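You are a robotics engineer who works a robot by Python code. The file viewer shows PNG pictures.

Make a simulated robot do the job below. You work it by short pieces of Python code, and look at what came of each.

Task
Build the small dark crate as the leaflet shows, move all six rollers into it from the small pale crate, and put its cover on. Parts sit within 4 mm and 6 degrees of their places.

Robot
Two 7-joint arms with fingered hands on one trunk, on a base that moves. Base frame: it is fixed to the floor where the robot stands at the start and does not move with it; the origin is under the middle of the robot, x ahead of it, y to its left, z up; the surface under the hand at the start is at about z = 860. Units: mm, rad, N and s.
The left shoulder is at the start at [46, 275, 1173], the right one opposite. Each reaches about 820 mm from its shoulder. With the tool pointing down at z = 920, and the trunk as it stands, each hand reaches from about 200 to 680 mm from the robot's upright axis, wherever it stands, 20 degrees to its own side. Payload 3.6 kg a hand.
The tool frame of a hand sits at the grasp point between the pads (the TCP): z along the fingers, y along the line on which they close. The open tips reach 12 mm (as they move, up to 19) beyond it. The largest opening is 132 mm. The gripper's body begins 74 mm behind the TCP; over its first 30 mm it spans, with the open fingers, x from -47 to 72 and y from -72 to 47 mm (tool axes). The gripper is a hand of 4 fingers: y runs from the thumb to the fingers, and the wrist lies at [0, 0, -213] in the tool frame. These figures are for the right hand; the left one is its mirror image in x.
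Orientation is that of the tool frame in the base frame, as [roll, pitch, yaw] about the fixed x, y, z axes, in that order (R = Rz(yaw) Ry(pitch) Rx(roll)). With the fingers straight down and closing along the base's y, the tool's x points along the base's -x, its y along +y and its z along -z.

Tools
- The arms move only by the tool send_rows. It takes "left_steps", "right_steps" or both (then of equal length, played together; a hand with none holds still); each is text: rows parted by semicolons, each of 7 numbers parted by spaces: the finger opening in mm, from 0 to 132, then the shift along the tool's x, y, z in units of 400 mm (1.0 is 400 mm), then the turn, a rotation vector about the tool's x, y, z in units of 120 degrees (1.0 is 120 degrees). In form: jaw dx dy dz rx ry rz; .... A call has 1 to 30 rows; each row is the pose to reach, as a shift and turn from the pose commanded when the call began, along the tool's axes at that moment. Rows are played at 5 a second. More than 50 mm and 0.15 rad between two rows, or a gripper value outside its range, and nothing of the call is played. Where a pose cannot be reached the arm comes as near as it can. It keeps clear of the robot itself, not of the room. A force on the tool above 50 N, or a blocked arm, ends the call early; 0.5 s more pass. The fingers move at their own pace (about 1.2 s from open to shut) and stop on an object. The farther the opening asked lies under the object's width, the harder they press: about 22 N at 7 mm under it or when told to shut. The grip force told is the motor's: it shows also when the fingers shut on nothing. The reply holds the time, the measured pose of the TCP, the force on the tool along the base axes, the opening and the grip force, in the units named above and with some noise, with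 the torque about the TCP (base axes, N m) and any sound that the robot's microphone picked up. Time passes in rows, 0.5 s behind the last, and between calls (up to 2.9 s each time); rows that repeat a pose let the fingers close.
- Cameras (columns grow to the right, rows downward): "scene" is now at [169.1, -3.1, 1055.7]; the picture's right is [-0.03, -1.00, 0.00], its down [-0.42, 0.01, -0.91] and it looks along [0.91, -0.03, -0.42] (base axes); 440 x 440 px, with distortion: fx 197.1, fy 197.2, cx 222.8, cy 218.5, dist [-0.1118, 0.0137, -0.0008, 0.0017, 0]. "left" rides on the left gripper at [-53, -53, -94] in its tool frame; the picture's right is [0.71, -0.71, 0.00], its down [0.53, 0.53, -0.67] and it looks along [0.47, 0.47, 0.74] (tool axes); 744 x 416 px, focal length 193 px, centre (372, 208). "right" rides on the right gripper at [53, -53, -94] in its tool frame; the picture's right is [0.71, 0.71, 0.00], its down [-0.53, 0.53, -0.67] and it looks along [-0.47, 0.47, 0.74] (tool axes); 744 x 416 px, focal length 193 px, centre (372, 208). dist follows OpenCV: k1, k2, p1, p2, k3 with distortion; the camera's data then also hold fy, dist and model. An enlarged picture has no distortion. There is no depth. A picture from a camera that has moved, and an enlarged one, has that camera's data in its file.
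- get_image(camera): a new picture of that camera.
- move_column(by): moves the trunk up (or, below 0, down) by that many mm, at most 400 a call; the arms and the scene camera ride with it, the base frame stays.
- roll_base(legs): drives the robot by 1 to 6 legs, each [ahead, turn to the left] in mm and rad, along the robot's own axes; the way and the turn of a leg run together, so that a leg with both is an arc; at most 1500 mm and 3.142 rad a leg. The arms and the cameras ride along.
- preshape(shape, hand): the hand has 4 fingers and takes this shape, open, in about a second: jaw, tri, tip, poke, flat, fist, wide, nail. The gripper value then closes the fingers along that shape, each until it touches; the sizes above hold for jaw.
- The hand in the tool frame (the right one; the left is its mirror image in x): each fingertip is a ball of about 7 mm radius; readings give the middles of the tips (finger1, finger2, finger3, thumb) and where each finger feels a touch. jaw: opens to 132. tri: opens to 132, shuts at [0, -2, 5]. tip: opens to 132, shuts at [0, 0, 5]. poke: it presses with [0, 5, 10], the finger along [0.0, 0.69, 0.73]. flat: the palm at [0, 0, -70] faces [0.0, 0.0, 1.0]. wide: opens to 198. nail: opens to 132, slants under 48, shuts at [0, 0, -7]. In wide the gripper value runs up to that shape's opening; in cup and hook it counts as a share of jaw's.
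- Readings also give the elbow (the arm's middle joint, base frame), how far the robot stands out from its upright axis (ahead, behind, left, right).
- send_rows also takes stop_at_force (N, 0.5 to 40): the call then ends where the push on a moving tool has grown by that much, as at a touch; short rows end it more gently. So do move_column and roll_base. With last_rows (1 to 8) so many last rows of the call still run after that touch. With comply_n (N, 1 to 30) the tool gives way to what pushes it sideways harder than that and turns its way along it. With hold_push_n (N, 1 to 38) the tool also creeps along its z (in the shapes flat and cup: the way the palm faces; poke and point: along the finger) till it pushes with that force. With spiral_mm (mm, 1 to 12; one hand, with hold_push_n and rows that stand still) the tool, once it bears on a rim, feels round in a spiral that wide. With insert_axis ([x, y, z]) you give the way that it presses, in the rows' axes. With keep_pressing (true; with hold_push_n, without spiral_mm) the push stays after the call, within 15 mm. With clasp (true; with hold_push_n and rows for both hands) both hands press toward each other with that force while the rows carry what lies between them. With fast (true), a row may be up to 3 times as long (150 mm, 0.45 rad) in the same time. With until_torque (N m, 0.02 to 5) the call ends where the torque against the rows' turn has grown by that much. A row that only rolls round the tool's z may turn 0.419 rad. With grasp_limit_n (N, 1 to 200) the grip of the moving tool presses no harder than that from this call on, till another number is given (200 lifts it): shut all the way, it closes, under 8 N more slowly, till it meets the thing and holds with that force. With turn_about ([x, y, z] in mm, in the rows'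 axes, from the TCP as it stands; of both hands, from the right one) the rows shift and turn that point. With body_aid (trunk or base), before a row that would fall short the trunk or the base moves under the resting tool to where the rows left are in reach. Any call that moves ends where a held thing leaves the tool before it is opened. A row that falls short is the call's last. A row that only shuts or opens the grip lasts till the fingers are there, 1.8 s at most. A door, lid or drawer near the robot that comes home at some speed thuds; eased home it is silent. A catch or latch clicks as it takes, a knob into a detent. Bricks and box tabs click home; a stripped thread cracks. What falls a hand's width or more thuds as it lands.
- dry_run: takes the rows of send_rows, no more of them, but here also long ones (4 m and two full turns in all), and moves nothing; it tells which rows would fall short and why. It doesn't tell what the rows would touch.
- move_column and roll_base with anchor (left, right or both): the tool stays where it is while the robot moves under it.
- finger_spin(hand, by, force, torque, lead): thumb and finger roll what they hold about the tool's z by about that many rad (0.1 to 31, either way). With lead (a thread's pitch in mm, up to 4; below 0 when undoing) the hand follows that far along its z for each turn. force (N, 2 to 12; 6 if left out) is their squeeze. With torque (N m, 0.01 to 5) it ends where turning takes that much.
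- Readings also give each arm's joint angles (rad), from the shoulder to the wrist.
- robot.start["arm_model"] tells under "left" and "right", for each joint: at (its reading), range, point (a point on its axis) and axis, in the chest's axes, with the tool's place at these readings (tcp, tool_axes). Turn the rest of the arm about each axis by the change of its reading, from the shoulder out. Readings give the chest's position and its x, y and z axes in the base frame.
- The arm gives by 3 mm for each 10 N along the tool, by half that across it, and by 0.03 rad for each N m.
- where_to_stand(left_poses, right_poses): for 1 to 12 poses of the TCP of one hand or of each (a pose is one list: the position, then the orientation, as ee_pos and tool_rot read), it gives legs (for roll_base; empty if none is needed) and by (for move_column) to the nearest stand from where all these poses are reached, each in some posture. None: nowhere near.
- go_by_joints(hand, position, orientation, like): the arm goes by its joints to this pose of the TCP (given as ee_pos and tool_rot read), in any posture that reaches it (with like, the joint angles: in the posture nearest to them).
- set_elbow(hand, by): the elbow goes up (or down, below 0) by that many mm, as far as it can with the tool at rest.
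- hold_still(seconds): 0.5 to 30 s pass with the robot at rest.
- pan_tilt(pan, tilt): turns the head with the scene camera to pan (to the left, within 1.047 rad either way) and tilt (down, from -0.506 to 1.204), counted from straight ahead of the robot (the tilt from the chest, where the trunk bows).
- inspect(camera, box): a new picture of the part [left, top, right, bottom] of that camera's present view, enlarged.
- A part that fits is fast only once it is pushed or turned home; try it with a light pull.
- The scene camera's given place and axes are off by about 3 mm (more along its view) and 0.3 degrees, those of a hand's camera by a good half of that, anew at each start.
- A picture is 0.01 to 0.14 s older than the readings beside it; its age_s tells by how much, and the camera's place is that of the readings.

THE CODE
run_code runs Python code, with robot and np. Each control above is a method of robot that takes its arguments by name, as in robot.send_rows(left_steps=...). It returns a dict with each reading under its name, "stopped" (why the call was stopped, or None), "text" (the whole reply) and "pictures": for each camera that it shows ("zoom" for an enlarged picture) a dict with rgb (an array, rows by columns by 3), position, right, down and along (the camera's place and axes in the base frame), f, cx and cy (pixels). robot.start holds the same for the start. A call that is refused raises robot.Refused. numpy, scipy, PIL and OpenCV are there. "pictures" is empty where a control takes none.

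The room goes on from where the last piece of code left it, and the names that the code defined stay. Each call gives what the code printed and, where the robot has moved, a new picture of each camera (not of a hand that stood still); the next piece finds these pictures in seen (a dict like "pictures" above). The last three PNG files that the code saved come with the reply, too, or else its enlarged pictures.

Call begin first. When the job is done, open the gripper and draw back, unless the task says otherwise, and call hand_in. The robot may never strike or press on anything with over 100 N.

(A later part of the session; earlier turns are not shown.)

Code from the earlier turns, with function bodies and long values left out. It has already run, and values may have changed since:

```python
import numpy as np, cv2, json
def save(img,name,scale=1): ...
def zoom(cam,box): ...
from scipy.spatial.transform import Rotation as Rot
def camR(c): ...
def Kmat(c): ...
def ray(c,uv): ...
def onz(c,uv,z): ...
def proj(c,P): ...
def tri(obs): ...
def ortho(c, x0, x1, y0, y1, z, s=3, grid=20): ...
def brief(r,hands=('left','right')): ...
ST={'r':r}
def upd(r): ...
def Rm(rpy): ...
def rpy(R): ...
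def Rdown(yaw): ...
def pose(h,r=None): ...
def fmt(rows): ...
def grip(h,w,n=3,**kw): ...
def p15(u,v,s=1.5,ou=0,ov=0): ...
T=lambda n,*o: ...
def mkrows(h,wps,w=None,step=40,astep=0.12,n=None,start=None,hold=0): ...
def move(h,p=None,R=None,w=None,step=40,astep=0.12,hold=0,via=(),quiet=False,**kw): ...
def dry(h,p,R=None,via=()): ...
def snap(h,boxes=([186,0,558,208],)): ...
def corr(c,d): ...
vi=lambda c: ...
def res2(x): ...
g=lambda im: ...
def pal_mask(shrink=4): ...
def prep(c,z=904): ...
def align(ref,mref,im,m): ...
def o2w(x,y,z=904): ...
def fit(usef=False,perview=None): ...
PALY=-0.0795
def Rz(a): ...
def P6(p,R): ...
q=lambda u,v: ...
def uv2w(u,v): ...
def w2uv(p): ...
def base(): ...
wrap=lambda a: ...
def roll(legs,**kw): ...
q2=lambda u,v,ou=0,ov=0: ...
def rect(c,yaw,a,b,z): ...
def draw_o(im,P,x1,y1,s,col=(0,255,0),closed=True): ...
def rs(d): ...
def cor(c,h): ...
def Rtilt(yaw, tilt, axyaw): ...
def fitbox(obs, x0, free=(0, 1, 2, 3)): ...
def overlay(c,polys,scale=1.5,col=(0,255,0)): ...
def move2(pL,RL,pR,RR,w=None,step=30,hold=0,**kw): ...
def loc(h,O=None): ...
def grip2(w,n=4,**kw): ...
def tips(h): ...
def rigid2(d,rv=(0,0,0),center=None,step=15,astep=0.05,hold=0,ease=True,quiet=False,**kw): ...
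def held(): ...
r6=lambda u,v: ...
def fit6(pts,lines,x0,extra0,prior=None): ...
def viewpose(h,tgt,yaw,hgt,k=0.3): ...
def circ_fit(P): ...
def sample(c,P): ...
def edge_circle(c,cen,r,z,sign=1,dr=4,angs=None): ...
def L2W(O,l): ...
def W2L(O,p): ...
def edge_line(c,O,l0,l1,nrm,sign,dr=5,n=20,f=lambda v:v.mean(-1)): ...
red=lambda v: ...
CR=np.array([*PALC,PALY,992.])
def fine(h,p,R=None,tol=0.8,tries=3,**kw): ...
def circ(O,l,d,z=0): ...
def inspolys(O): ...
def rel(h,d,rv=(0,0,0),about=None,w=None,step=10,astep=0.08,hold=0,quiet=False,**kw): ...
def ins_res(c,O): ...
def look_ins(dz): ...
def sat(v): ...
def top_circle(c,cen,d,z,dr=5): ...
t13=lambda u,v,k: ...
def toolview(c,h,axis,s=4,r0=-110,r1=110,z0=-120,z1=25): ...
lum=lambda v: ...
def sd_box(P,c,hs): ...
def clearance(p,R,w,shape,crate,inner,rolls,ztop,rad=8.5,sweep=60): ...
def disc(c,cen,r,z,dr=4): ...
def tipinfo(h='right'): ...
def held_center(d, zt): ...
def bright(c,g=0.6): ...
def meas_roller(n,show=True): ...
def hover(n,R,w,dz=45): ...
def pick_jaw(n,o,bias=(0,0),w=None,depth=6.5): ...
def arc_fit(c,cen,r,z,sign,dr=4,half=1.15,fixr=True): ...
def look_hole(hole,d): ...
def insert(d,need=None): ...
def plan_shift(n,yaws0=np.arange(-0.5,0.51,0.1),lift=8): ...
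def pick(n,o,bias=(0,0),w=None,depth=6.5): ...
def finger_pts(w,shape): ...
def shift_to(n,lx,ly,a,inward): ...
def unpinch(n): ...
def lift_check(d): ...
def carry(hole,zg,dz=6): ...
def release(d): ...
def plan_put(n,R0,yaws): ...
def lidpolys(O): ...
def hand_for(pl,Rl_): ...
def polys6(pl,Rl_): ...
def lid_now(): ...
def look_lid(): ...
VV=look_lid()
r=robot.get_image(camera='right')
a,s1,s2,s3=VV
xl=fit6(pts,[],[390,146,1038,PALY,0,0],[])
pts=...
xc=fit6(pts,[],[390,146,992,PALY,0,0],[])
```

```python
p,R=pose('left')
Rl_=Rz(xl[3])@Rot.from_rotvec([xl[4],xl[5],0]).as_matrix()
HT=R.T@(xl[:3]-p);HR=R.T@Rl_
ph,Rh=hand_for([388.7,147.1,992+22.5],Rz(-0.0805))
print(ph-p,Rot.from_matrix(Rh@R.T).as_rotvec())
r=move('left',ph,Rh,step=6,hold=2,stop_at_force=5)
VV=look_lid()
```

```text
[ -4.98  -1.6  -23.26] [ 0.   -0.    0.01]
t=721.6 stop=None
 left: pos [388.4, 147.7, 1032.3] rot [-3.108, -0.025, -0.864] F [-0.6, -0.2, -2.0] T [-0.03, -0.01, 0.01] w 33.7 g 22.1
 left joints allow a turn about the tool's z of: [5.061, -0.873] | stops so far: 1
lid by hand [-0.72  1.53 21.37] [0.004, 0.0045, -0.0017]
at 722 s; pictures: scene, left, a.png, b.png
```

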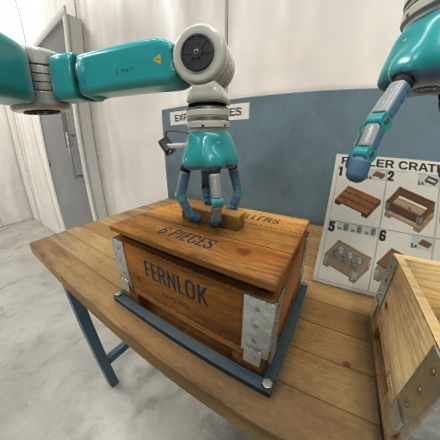

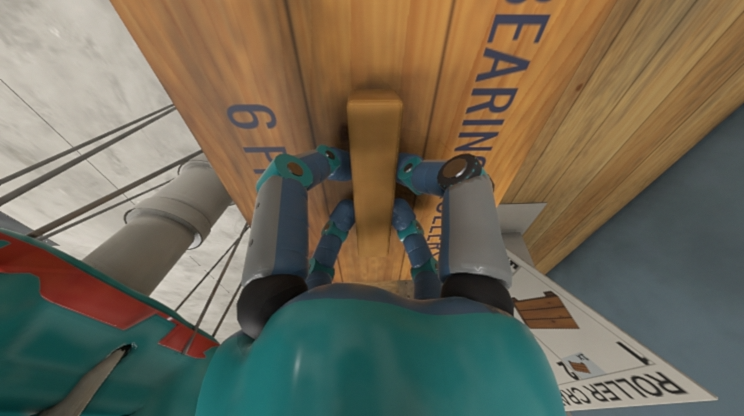

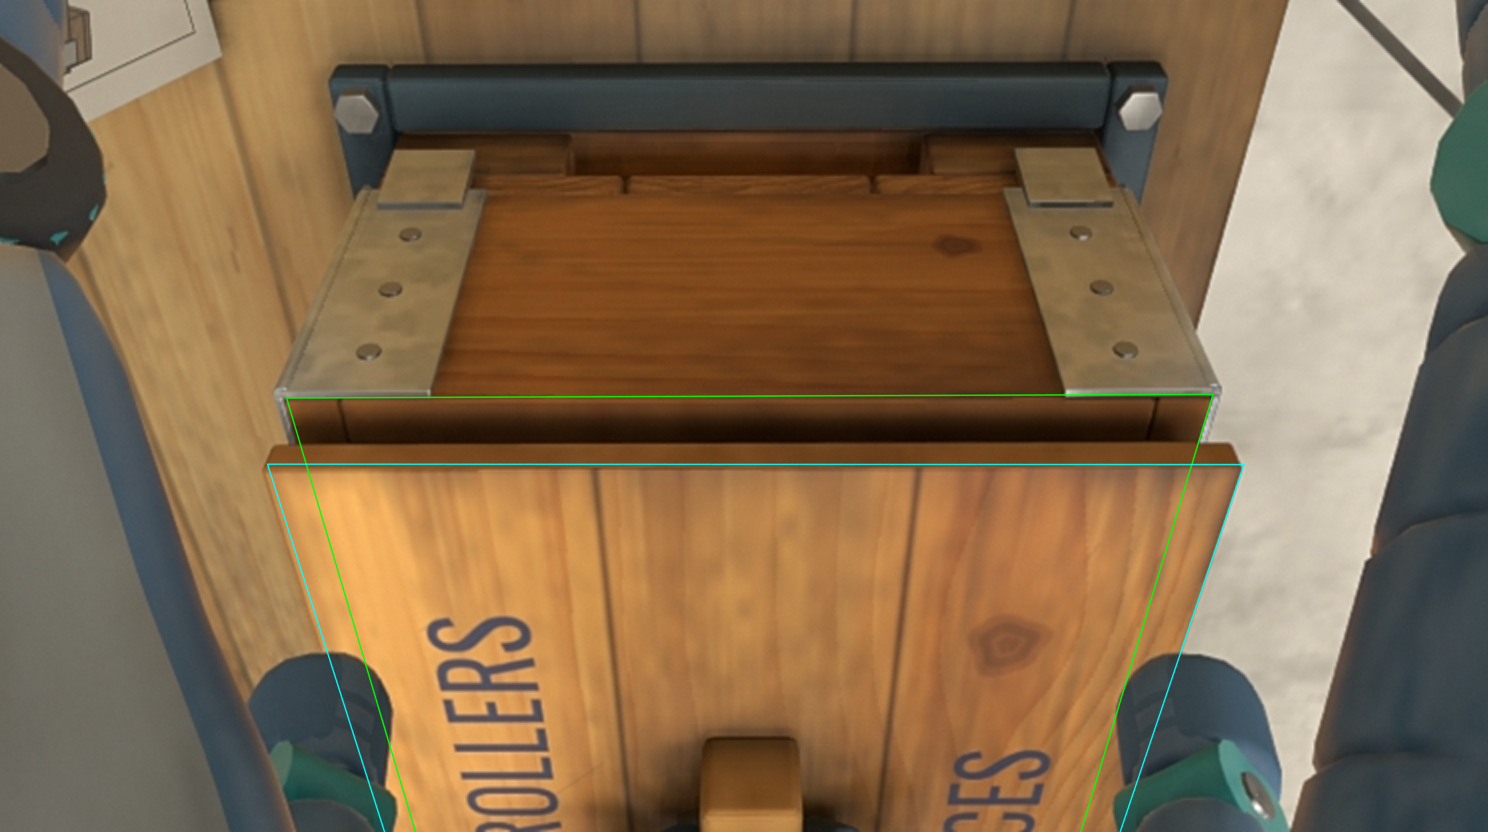

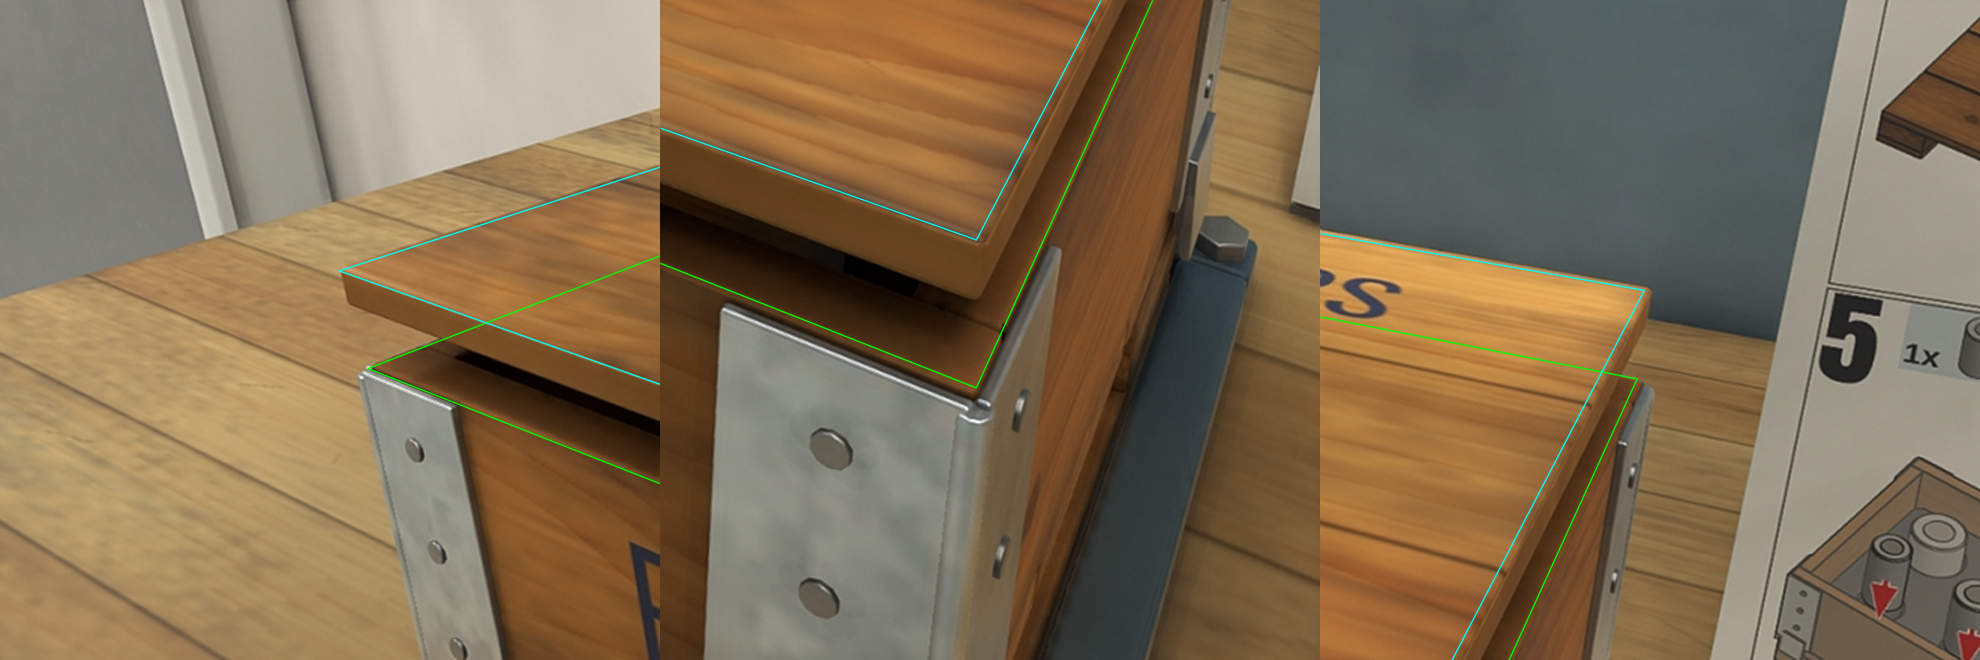

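```python
d=Rz(PALY)@np.array([0.6,-1.1,-2.5])
r=rel('left',d,rv=Rz(PALY)@np.array([-0.002,-0.003,0.001]),about=lid_now()[0],step=2,hold=2,stop_at_force=5)
print(W2L(CR,lid_now()[0]))
r=rel('left',[0,0,-13],step=1.5,hold=1,stop_at_force=4)
VV=look_lid(); brief(ST['r'],('left',))
```

```text
t=723.4 stop=None
 left: pos [389.0, 147.0, 1029.7] rot [-3.108, -0.025, -0.864] F [0.0, -0.5, -2.8] T [-0.03, -0.05, -0.03] w 33.7 g 22.2
 left joints allow a turn about the tool's z of: [5.061, -0.873] | stops so far: 1
[-0.16  0.87 18.67]
t=725.8 stop=stopped in row 9 (left hand): the force on the tool changed by as much as was asked; the commanded pose now lies on the row's line, as far along as the tool got
 left: pos [386.9, 145.3, 1019.5] rot [-3.106, -0.03, -0.863] F [0.1, 1.1, 0.0] T [-0.09, 0.01, -0.02] w 33.7 g 21.5
 left joints allow a turn about the tool's z of: [5.061, -0.873] | stops so far: 1 | stopped in row 9 (left hand): the force on the tool changed by as much as was asked; the commanded pose now lies on the row's line, as far along as the tool got
lid by hand [-2.02 -1.13  8.46] [0.0019, -0.0004, -0.0007]
t=726.3 stop=None
 left: pos [386.9, 145.2, 1019.5] rot [-3.106, -0.03, -0.863] F [-0.9, 0.7, -0.3] T [-0.05, 0.01, 0.04] w 33.5 g 22.7
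 stops so far: 1
at 726 s; pictures: scene, left, a.png, b.png
```

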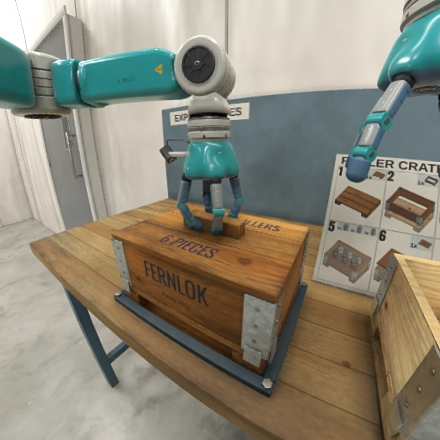

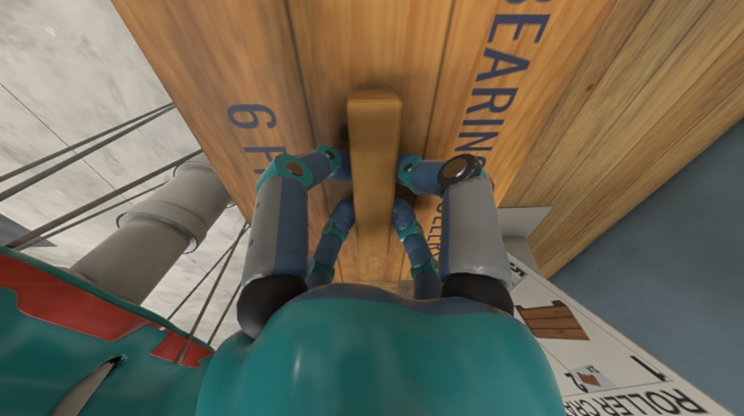

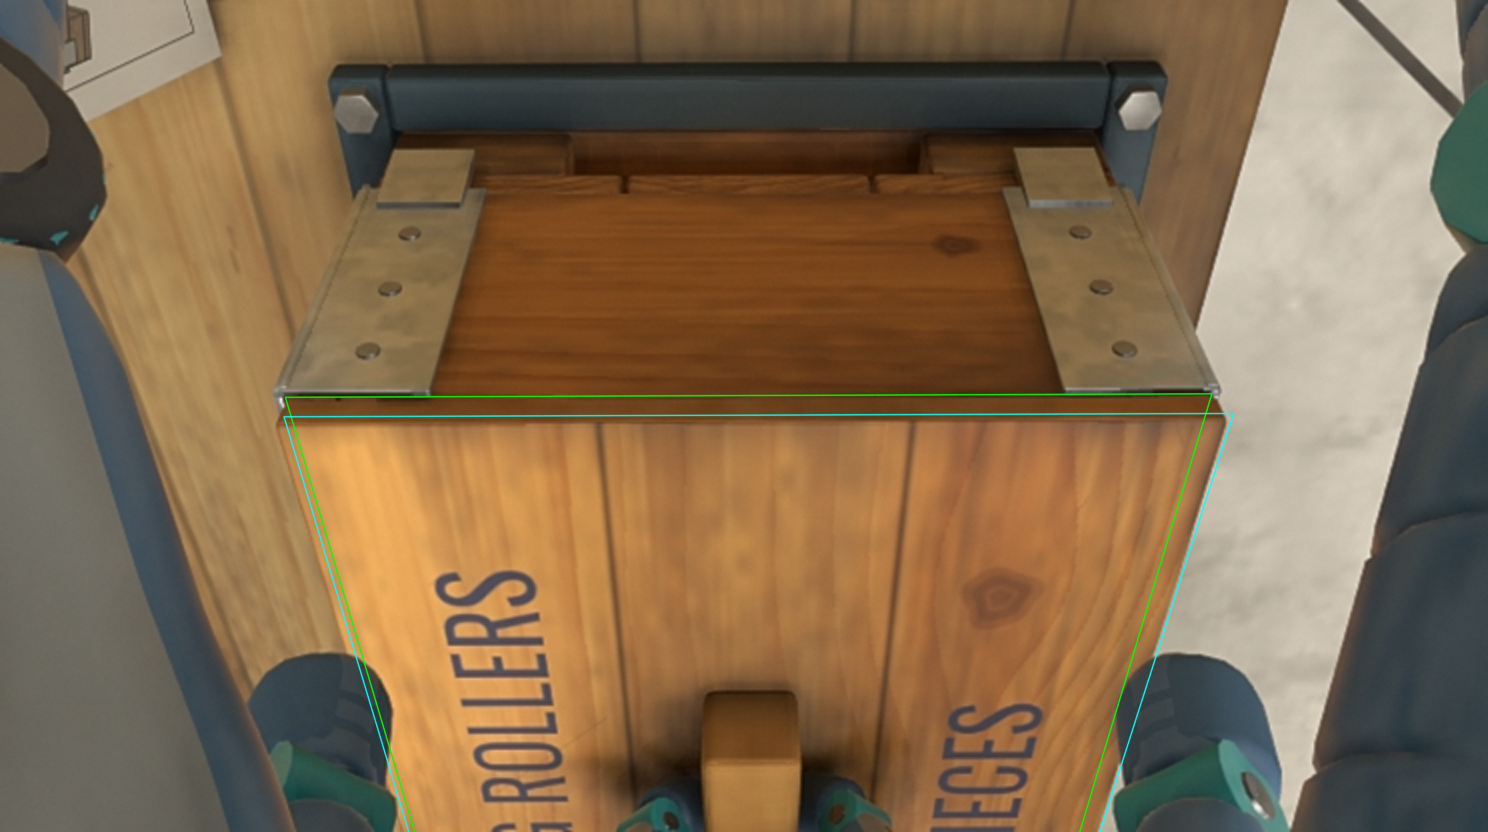

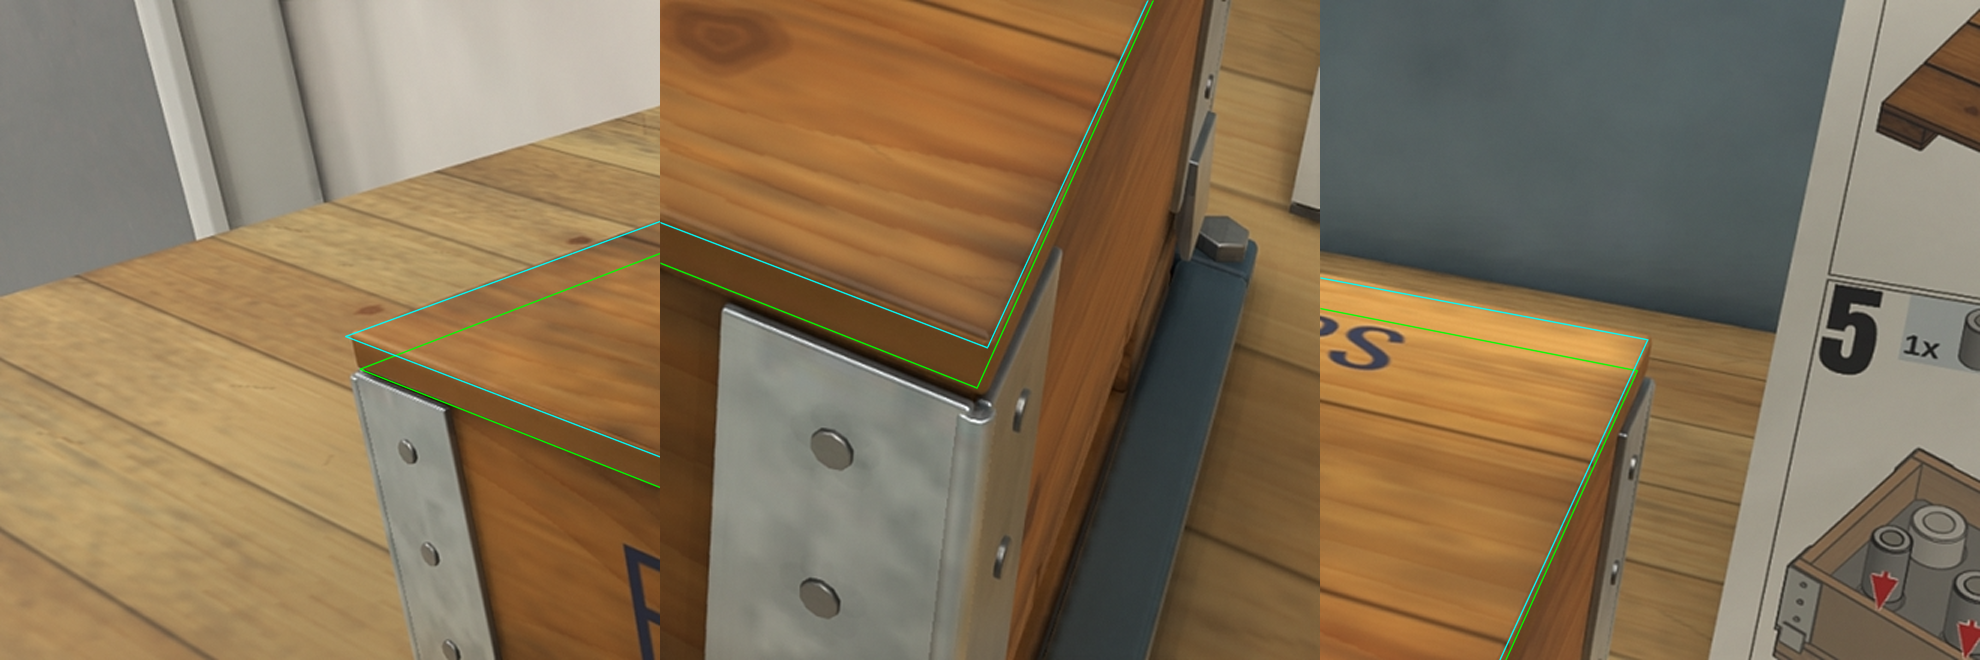

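```python
r=rel('left',[0,0,-4],step=1,hold=1,stop_at_force=7)
print(W2L(CR,lid_now()[0]))
r=upd(robot.hold_still(seconds=0.5));brief(r,('left',))
r=rel('left',[0,0,0.8],step=1,hold=1)
r=grip('left',52,4);brief(r,('left',)); tipinfo('left')
r=rel('left',[0,0,45],step=8,hold=1)
VV=look_lid()
```

```text
t=727.9 stop=stopped in row 5 (left hand): the force on the tool changed by as much as was asked; the commanded pose now lies on the row's line, as far along as the tool got
 left: pos [389.3, 145.7, 1019.5] rot [-3.106, -0.026, -0.864] F [0.4, -0.4, 0.3] T [-0.02, 0.07, 0.01] w 33.7 g 21.8
 left joints allow a turn about the tool's z of: [5.061, -0.873] | stops so far: 1 | stopped in row 5 (left hand): the force on the tool changed by as much as was asked; the commanded pose now lies on the row's line, as far along as the tool got
[ 0.28 -0.39  8.46]
t=728.5 stop=None
 left: pos [389.3, 145.7, 1019.5] rot [-3.106, -0.026, -0.864] F [0.3, -0.9, -0.3] T [-0.05, 0.02, 0.02] w 33.6 g 22.2
 stops so far: 1
t=729.4 stop=None
 left: pos [389.3, 145.8, 1019.5] rot [-3.106, -0.026, -0.864] F [0.6, -1.0, 0.2] T [-0.07, 0.01, 0.04] w 33.6 g 22.4
 left joints allow a turn about the tool's z of: [5.061, -0.873] | stops so far: 1
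t=731.1 stop=None
 left: pos [389.9, 145.9, 1018.6] rot [-3.106, -0.026, -0.863] F [-0.5, -0.1, 0.0] T [0.05, -0.03, -0.01] w 53.3 g 0.0
 left joints allow a turn about the tool's z of: [5.061, -0.873] | stops so far: 1
tips [[-32.9, 0.5, 4.8], [-0.5, 31.9, 5.4], [32.6, 0.0, 5.1], [-0.3, -32.9, 5.0]] touch None w 53.3 g 0.0 meanF [0.46, -0.24, 0.0]
t=732.7 stop=None
 left: pos [389.3, 146.0, 1062.8] rot [-3.105, -0.025, -0.864] F [-0.5, -0.2, 0.2] T [0.01, 0.0, -0.02] w 53.3 g 0.1
 left joints allow a turn about the tool's z of: [5.061, -0.873] | stops so far: 1
lid by hand [ 0.15 -0.18 51.57] [0.0054, 0.0031, -0.0027]
at 733 s; pictures: scene, left, a.png, b.png
```

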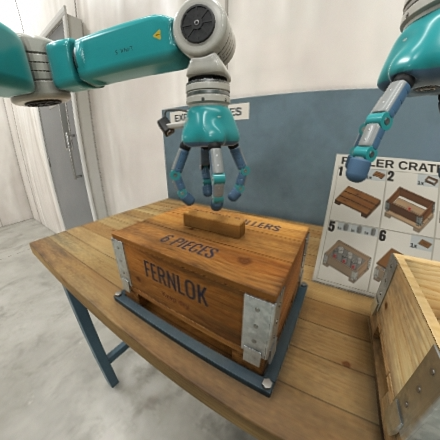

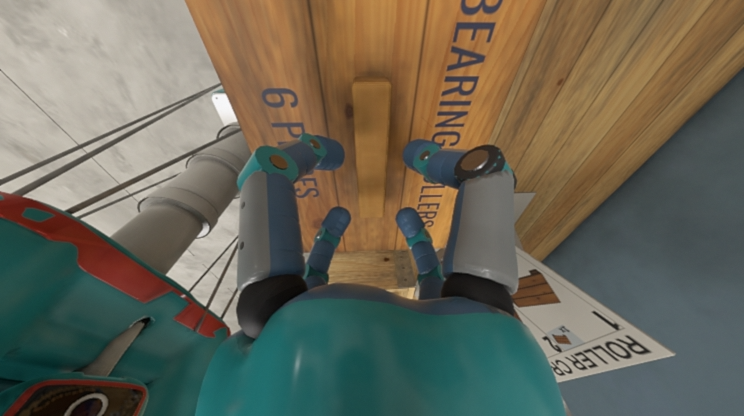

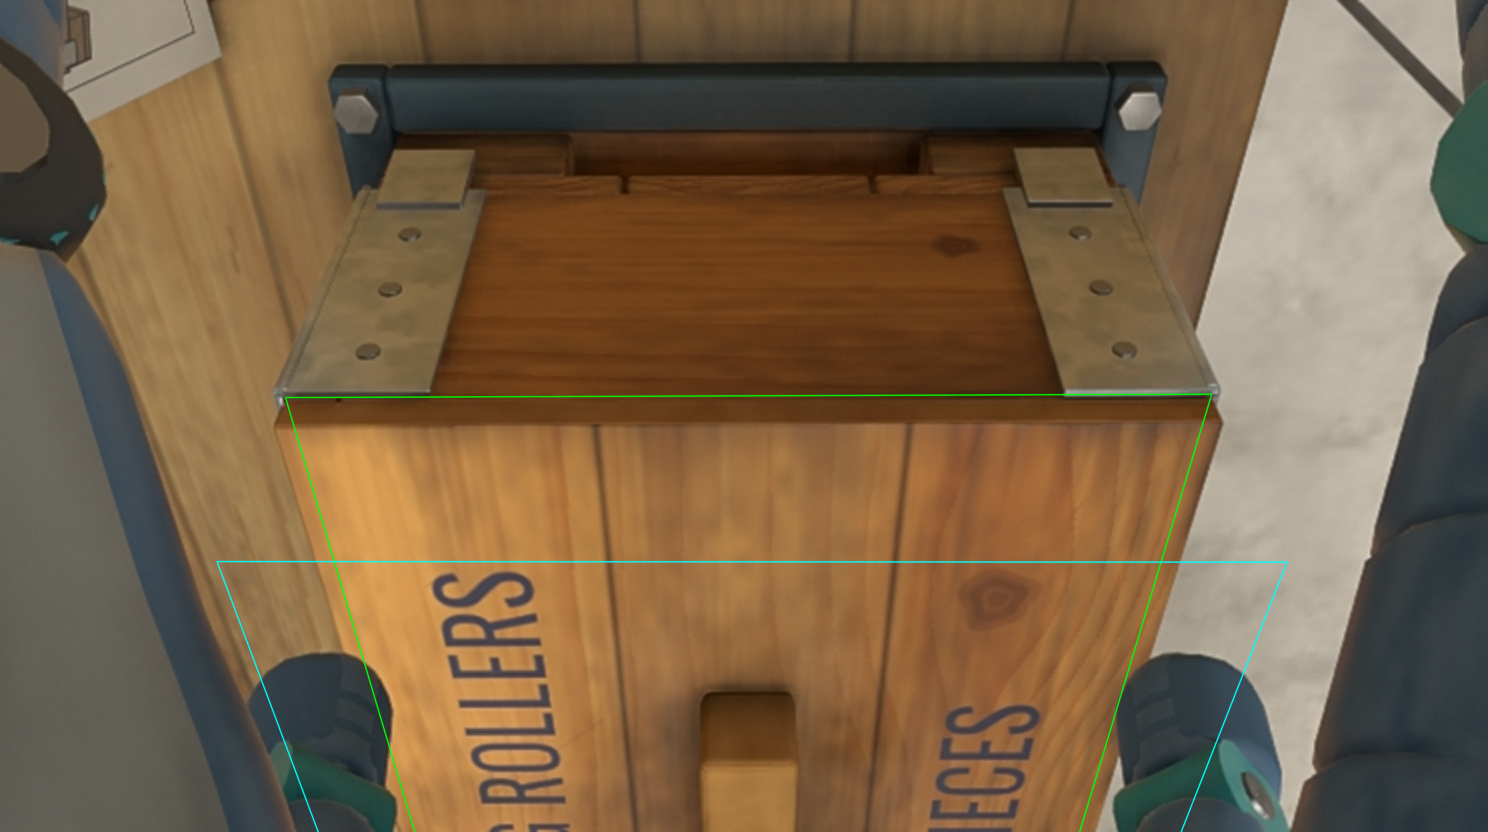

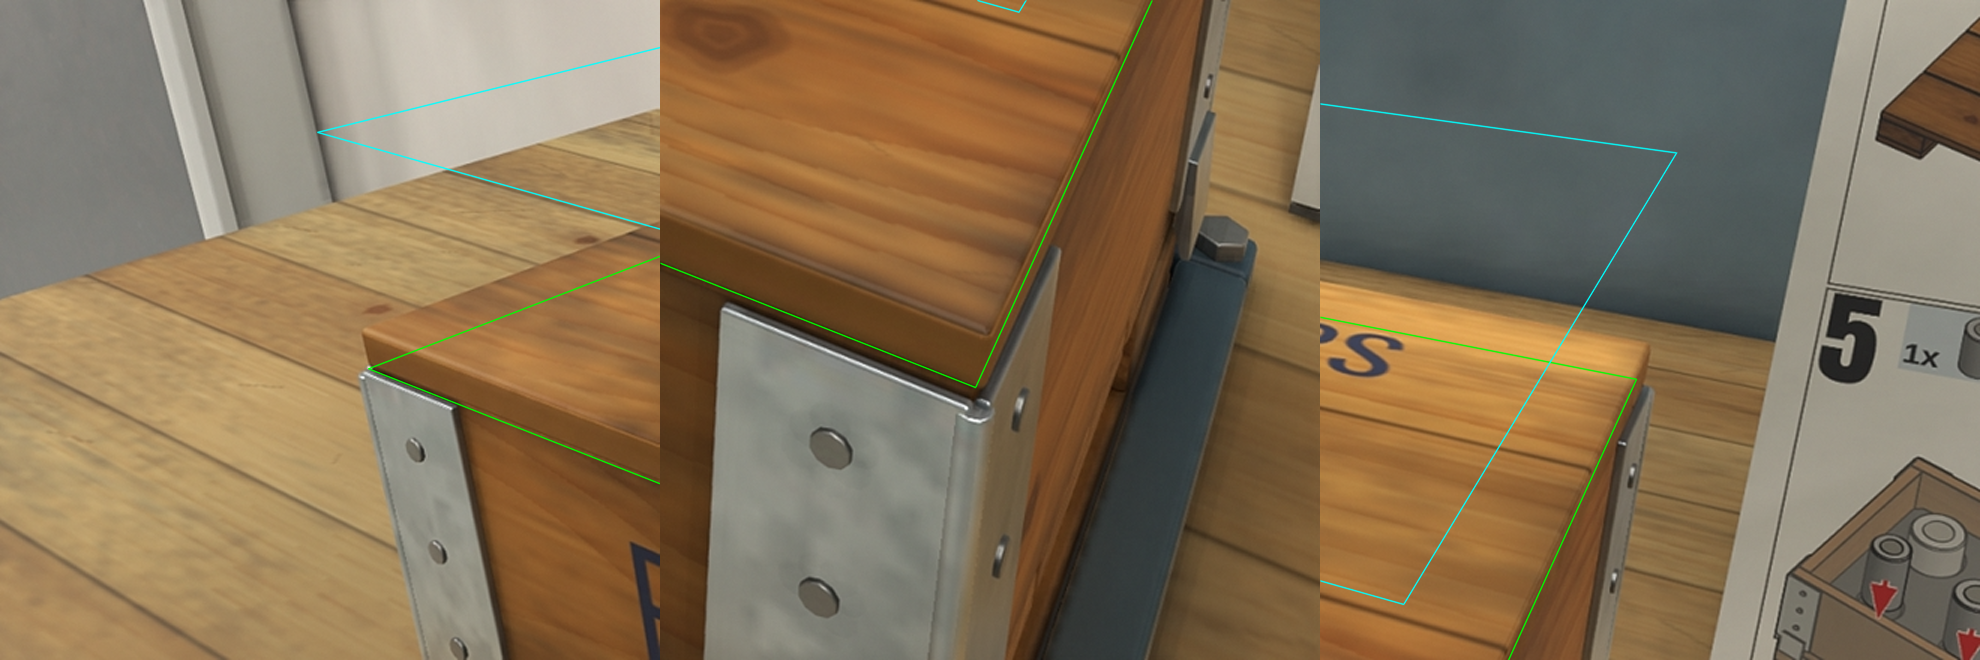

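```python
a,s1,s2,s3=VV
pts=[(a,(100,-140,0),q2(275,427)),(a,(-100,-140,0),q2(1223,423)),
(s1,(-100,140,0),p15(362,329)),(s1,(-100,140,-8),p15(369,366)),(s2,(-100,-140,0),p15(990,337,ou=660)),(s3,(100,-140,0),p15(1649,342,ou=1320))]
xl=fit6(pts,[],[390,146,1000,PALY,0,0],[])
print('cover vs collar',Rz(-PALY)@(xl[:3]-xc[:3]), np.degrees(xl[3:6]-xc[3:6]))
r=rel('left',[-20,20,70],step=20,hold=1)
r=grip('left',132,5);brief(r,('left','right'))
upd(robot.pan_tilt(pan=0.0,tilt=0.35))
s=robot.get_image(camera='scene')['pictures']['scene'];save(s['rgb'],'a.png',2.5)
```

```text
pos [ 388.55  146.71 1001.24] yaw,rx,ry [-0.0818, -0.0003, -0.0035] extra []
[ 0.9 -0.2  0.3  0.8 -0.2 -0.5  0.2 -0.2 -0.2 -0.2  0.2  0.1 -0.6  0.5 -0.6 -0.2  0.6 -0.6]
cover vs collar [-0.16 -0.35  8.96] [-0.02 -0.07  0.07]
t=734.4 stop=None
 left: pos [368.6, 166.0, 1135.8] rot [-3.107, -0.029, -0.863] F [0.6, -0.7, -1.3] T [-0.04, 0.01, 0.04] w 53.3 g 0.1
 left joints allow a turn about the tool's z of: [5.061, -1.047] | stops so far: 1
t=736.4 stop=None
 left: pos [367.7, 166.4, 1136.4] rot [-3.107, -0.025, -0.863] F [-0.3, 0.2, 0.6] T [0.03, 0.0, 0.0] w 130.4 g 0.1
 right: pos [370.2, -92.1, 1121.3] rot [3.141, -0.004, -2.437] F [0.5, 0.9, -0.1] T [-0.02, -0.03, -0.02] w 130.4 g 0.0
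 left joints allow a turn about the tool's z of: [5.061, -1.047] | stops so far: 1
at 738 s; pictures: scene, left, a.png
```

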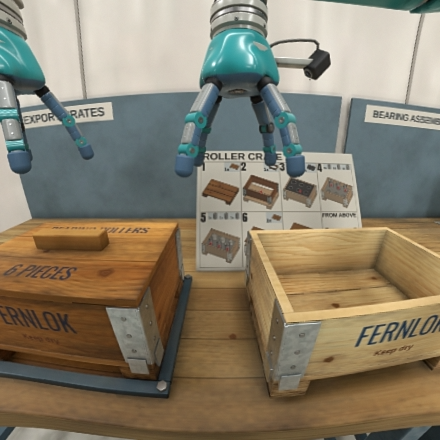

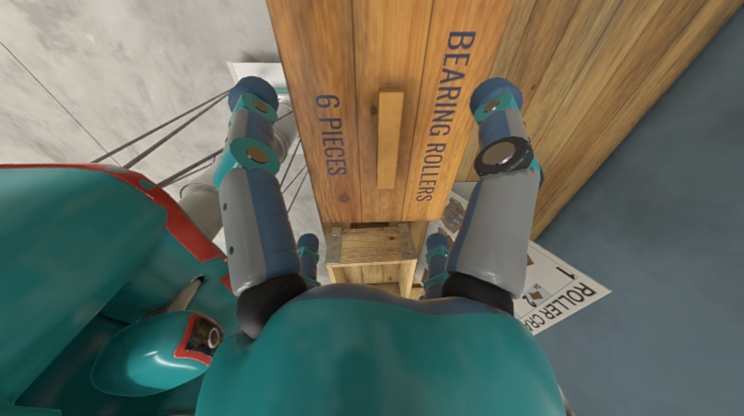

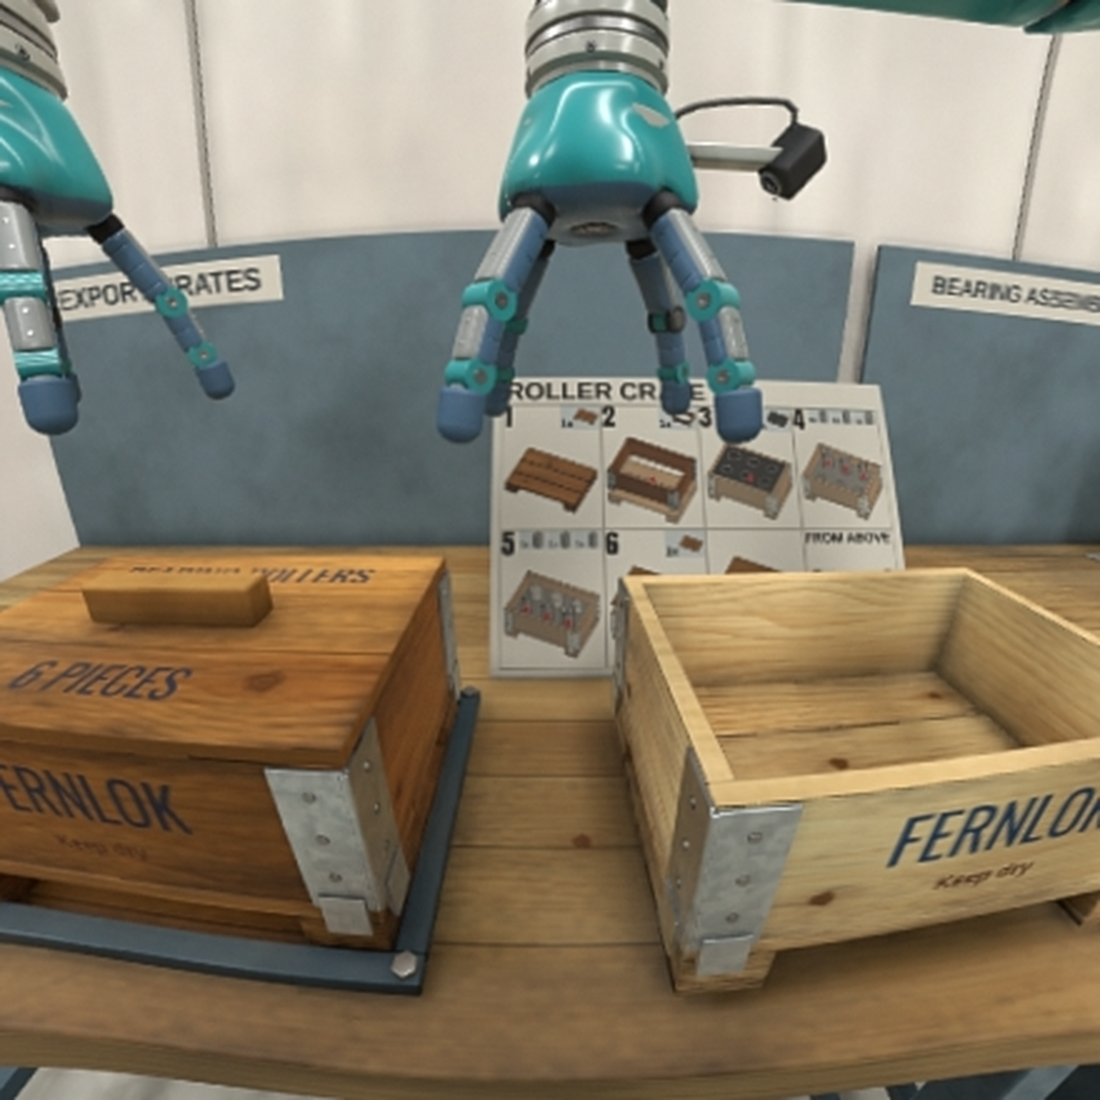

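```python
r=upd(robot.move_column(by=70));brief(r,('left','right'))
upd(robot.pan_tilt(pan=0.1,tilt=0.5))
s=robot.get_image(camera='scene')['pictures']['scene'];save(s['rgb'],'a.png',2.5)
s=cor(s,'scene');u,v=proj(s,L2W(CR,(0,0,-30)))[0]
z=cor(zoom('scene',[max(0,u-110),v-110,max(0,u-110)+220,v+110]),'scene');save(overlay(z,[rect(CR,CR[2],200,280,1001)],2),'b.png')
```

```text
t=739.2 stop=None
 left: pos [369.6, 166.2, 1203.0] rot [-3.107, -0.025, -0.863] F [-0.4, 0.2, 0.3] T [-0.02, 0.02, -0.01] w 130.4 g 0.1
 right: pos [369.5, -90.5, 1190.0] rot [3.141, -0.004, -2.437] F [-0.5, 0.0, 0.0] T [0.01, -0.02, 0.0] w 130.4 g 0.0
 stops so far: 1
at 740 s; pictures: scene, right, left, a.png, b.png
```

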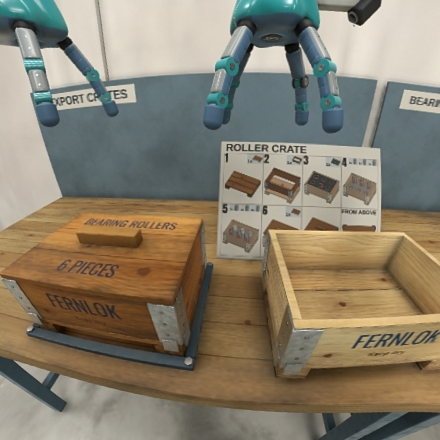

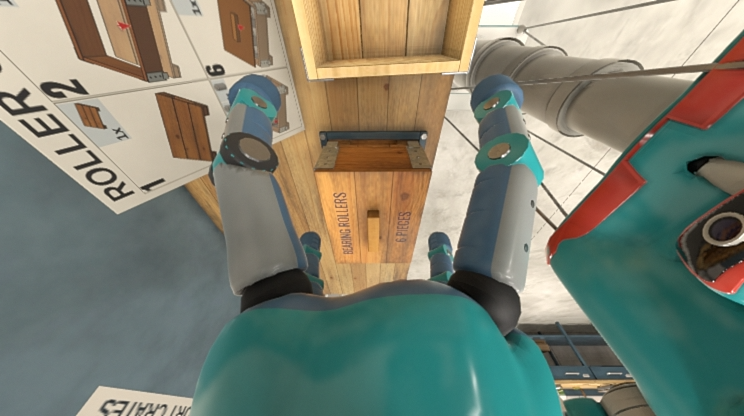

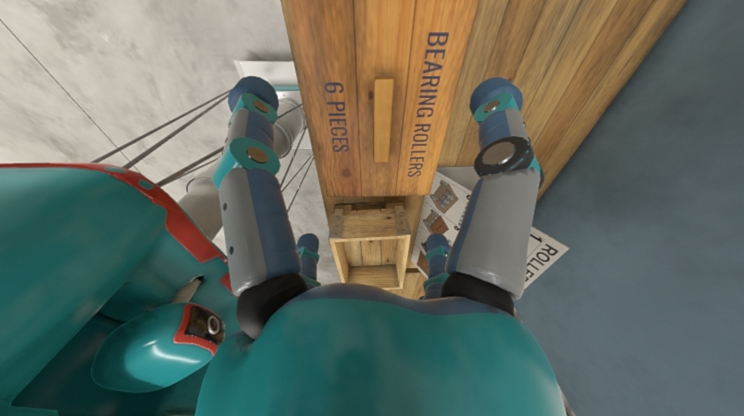

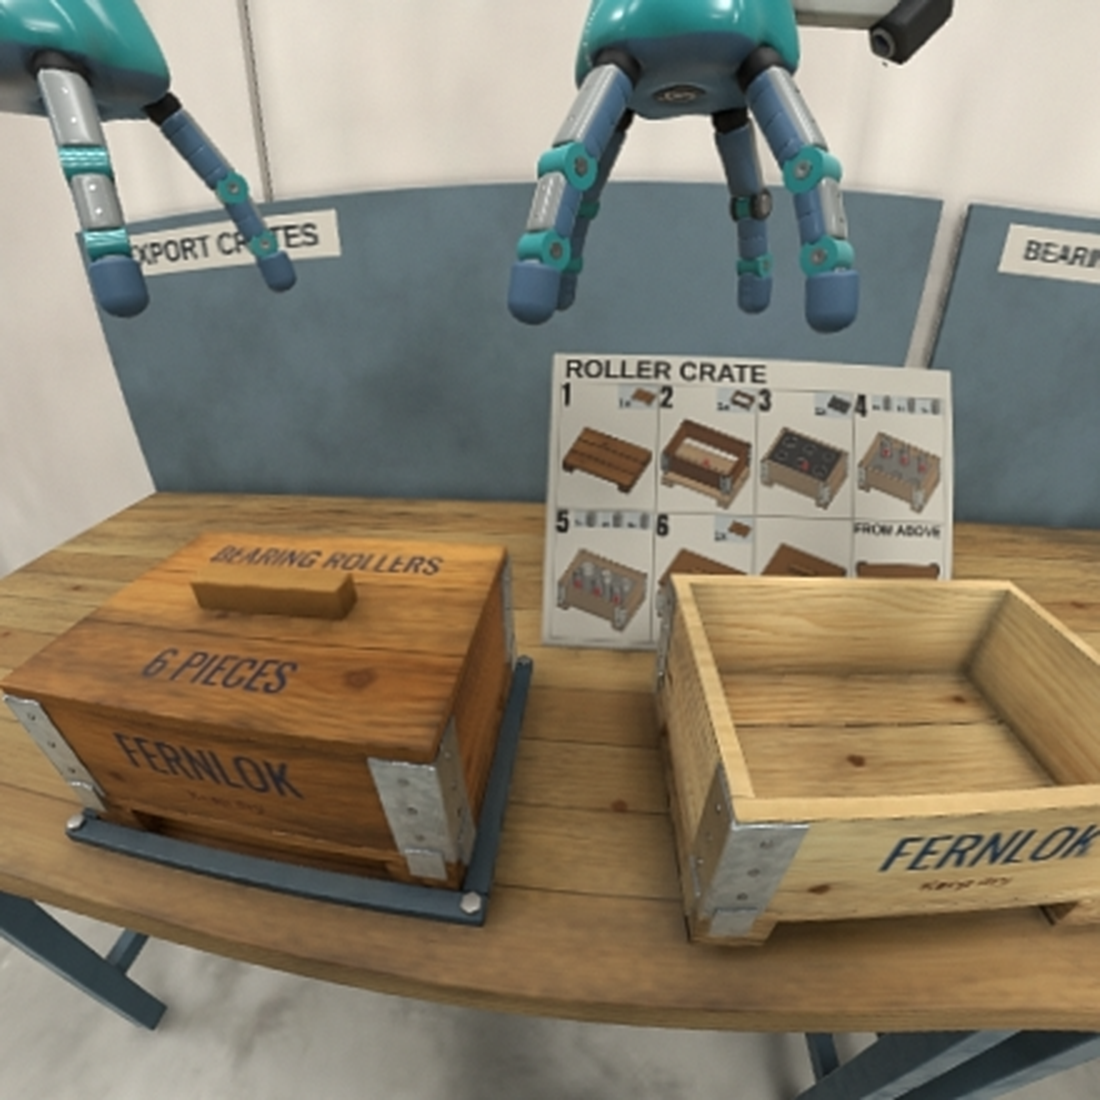

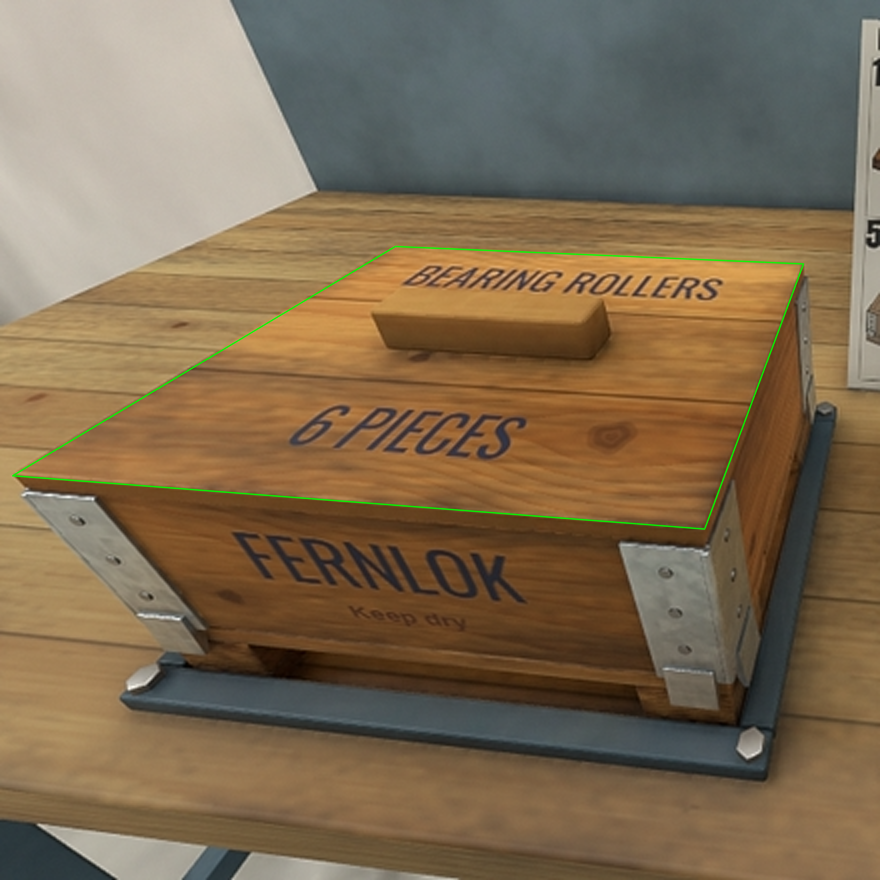

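Request:
hand_in()

```text
Handed in.
```

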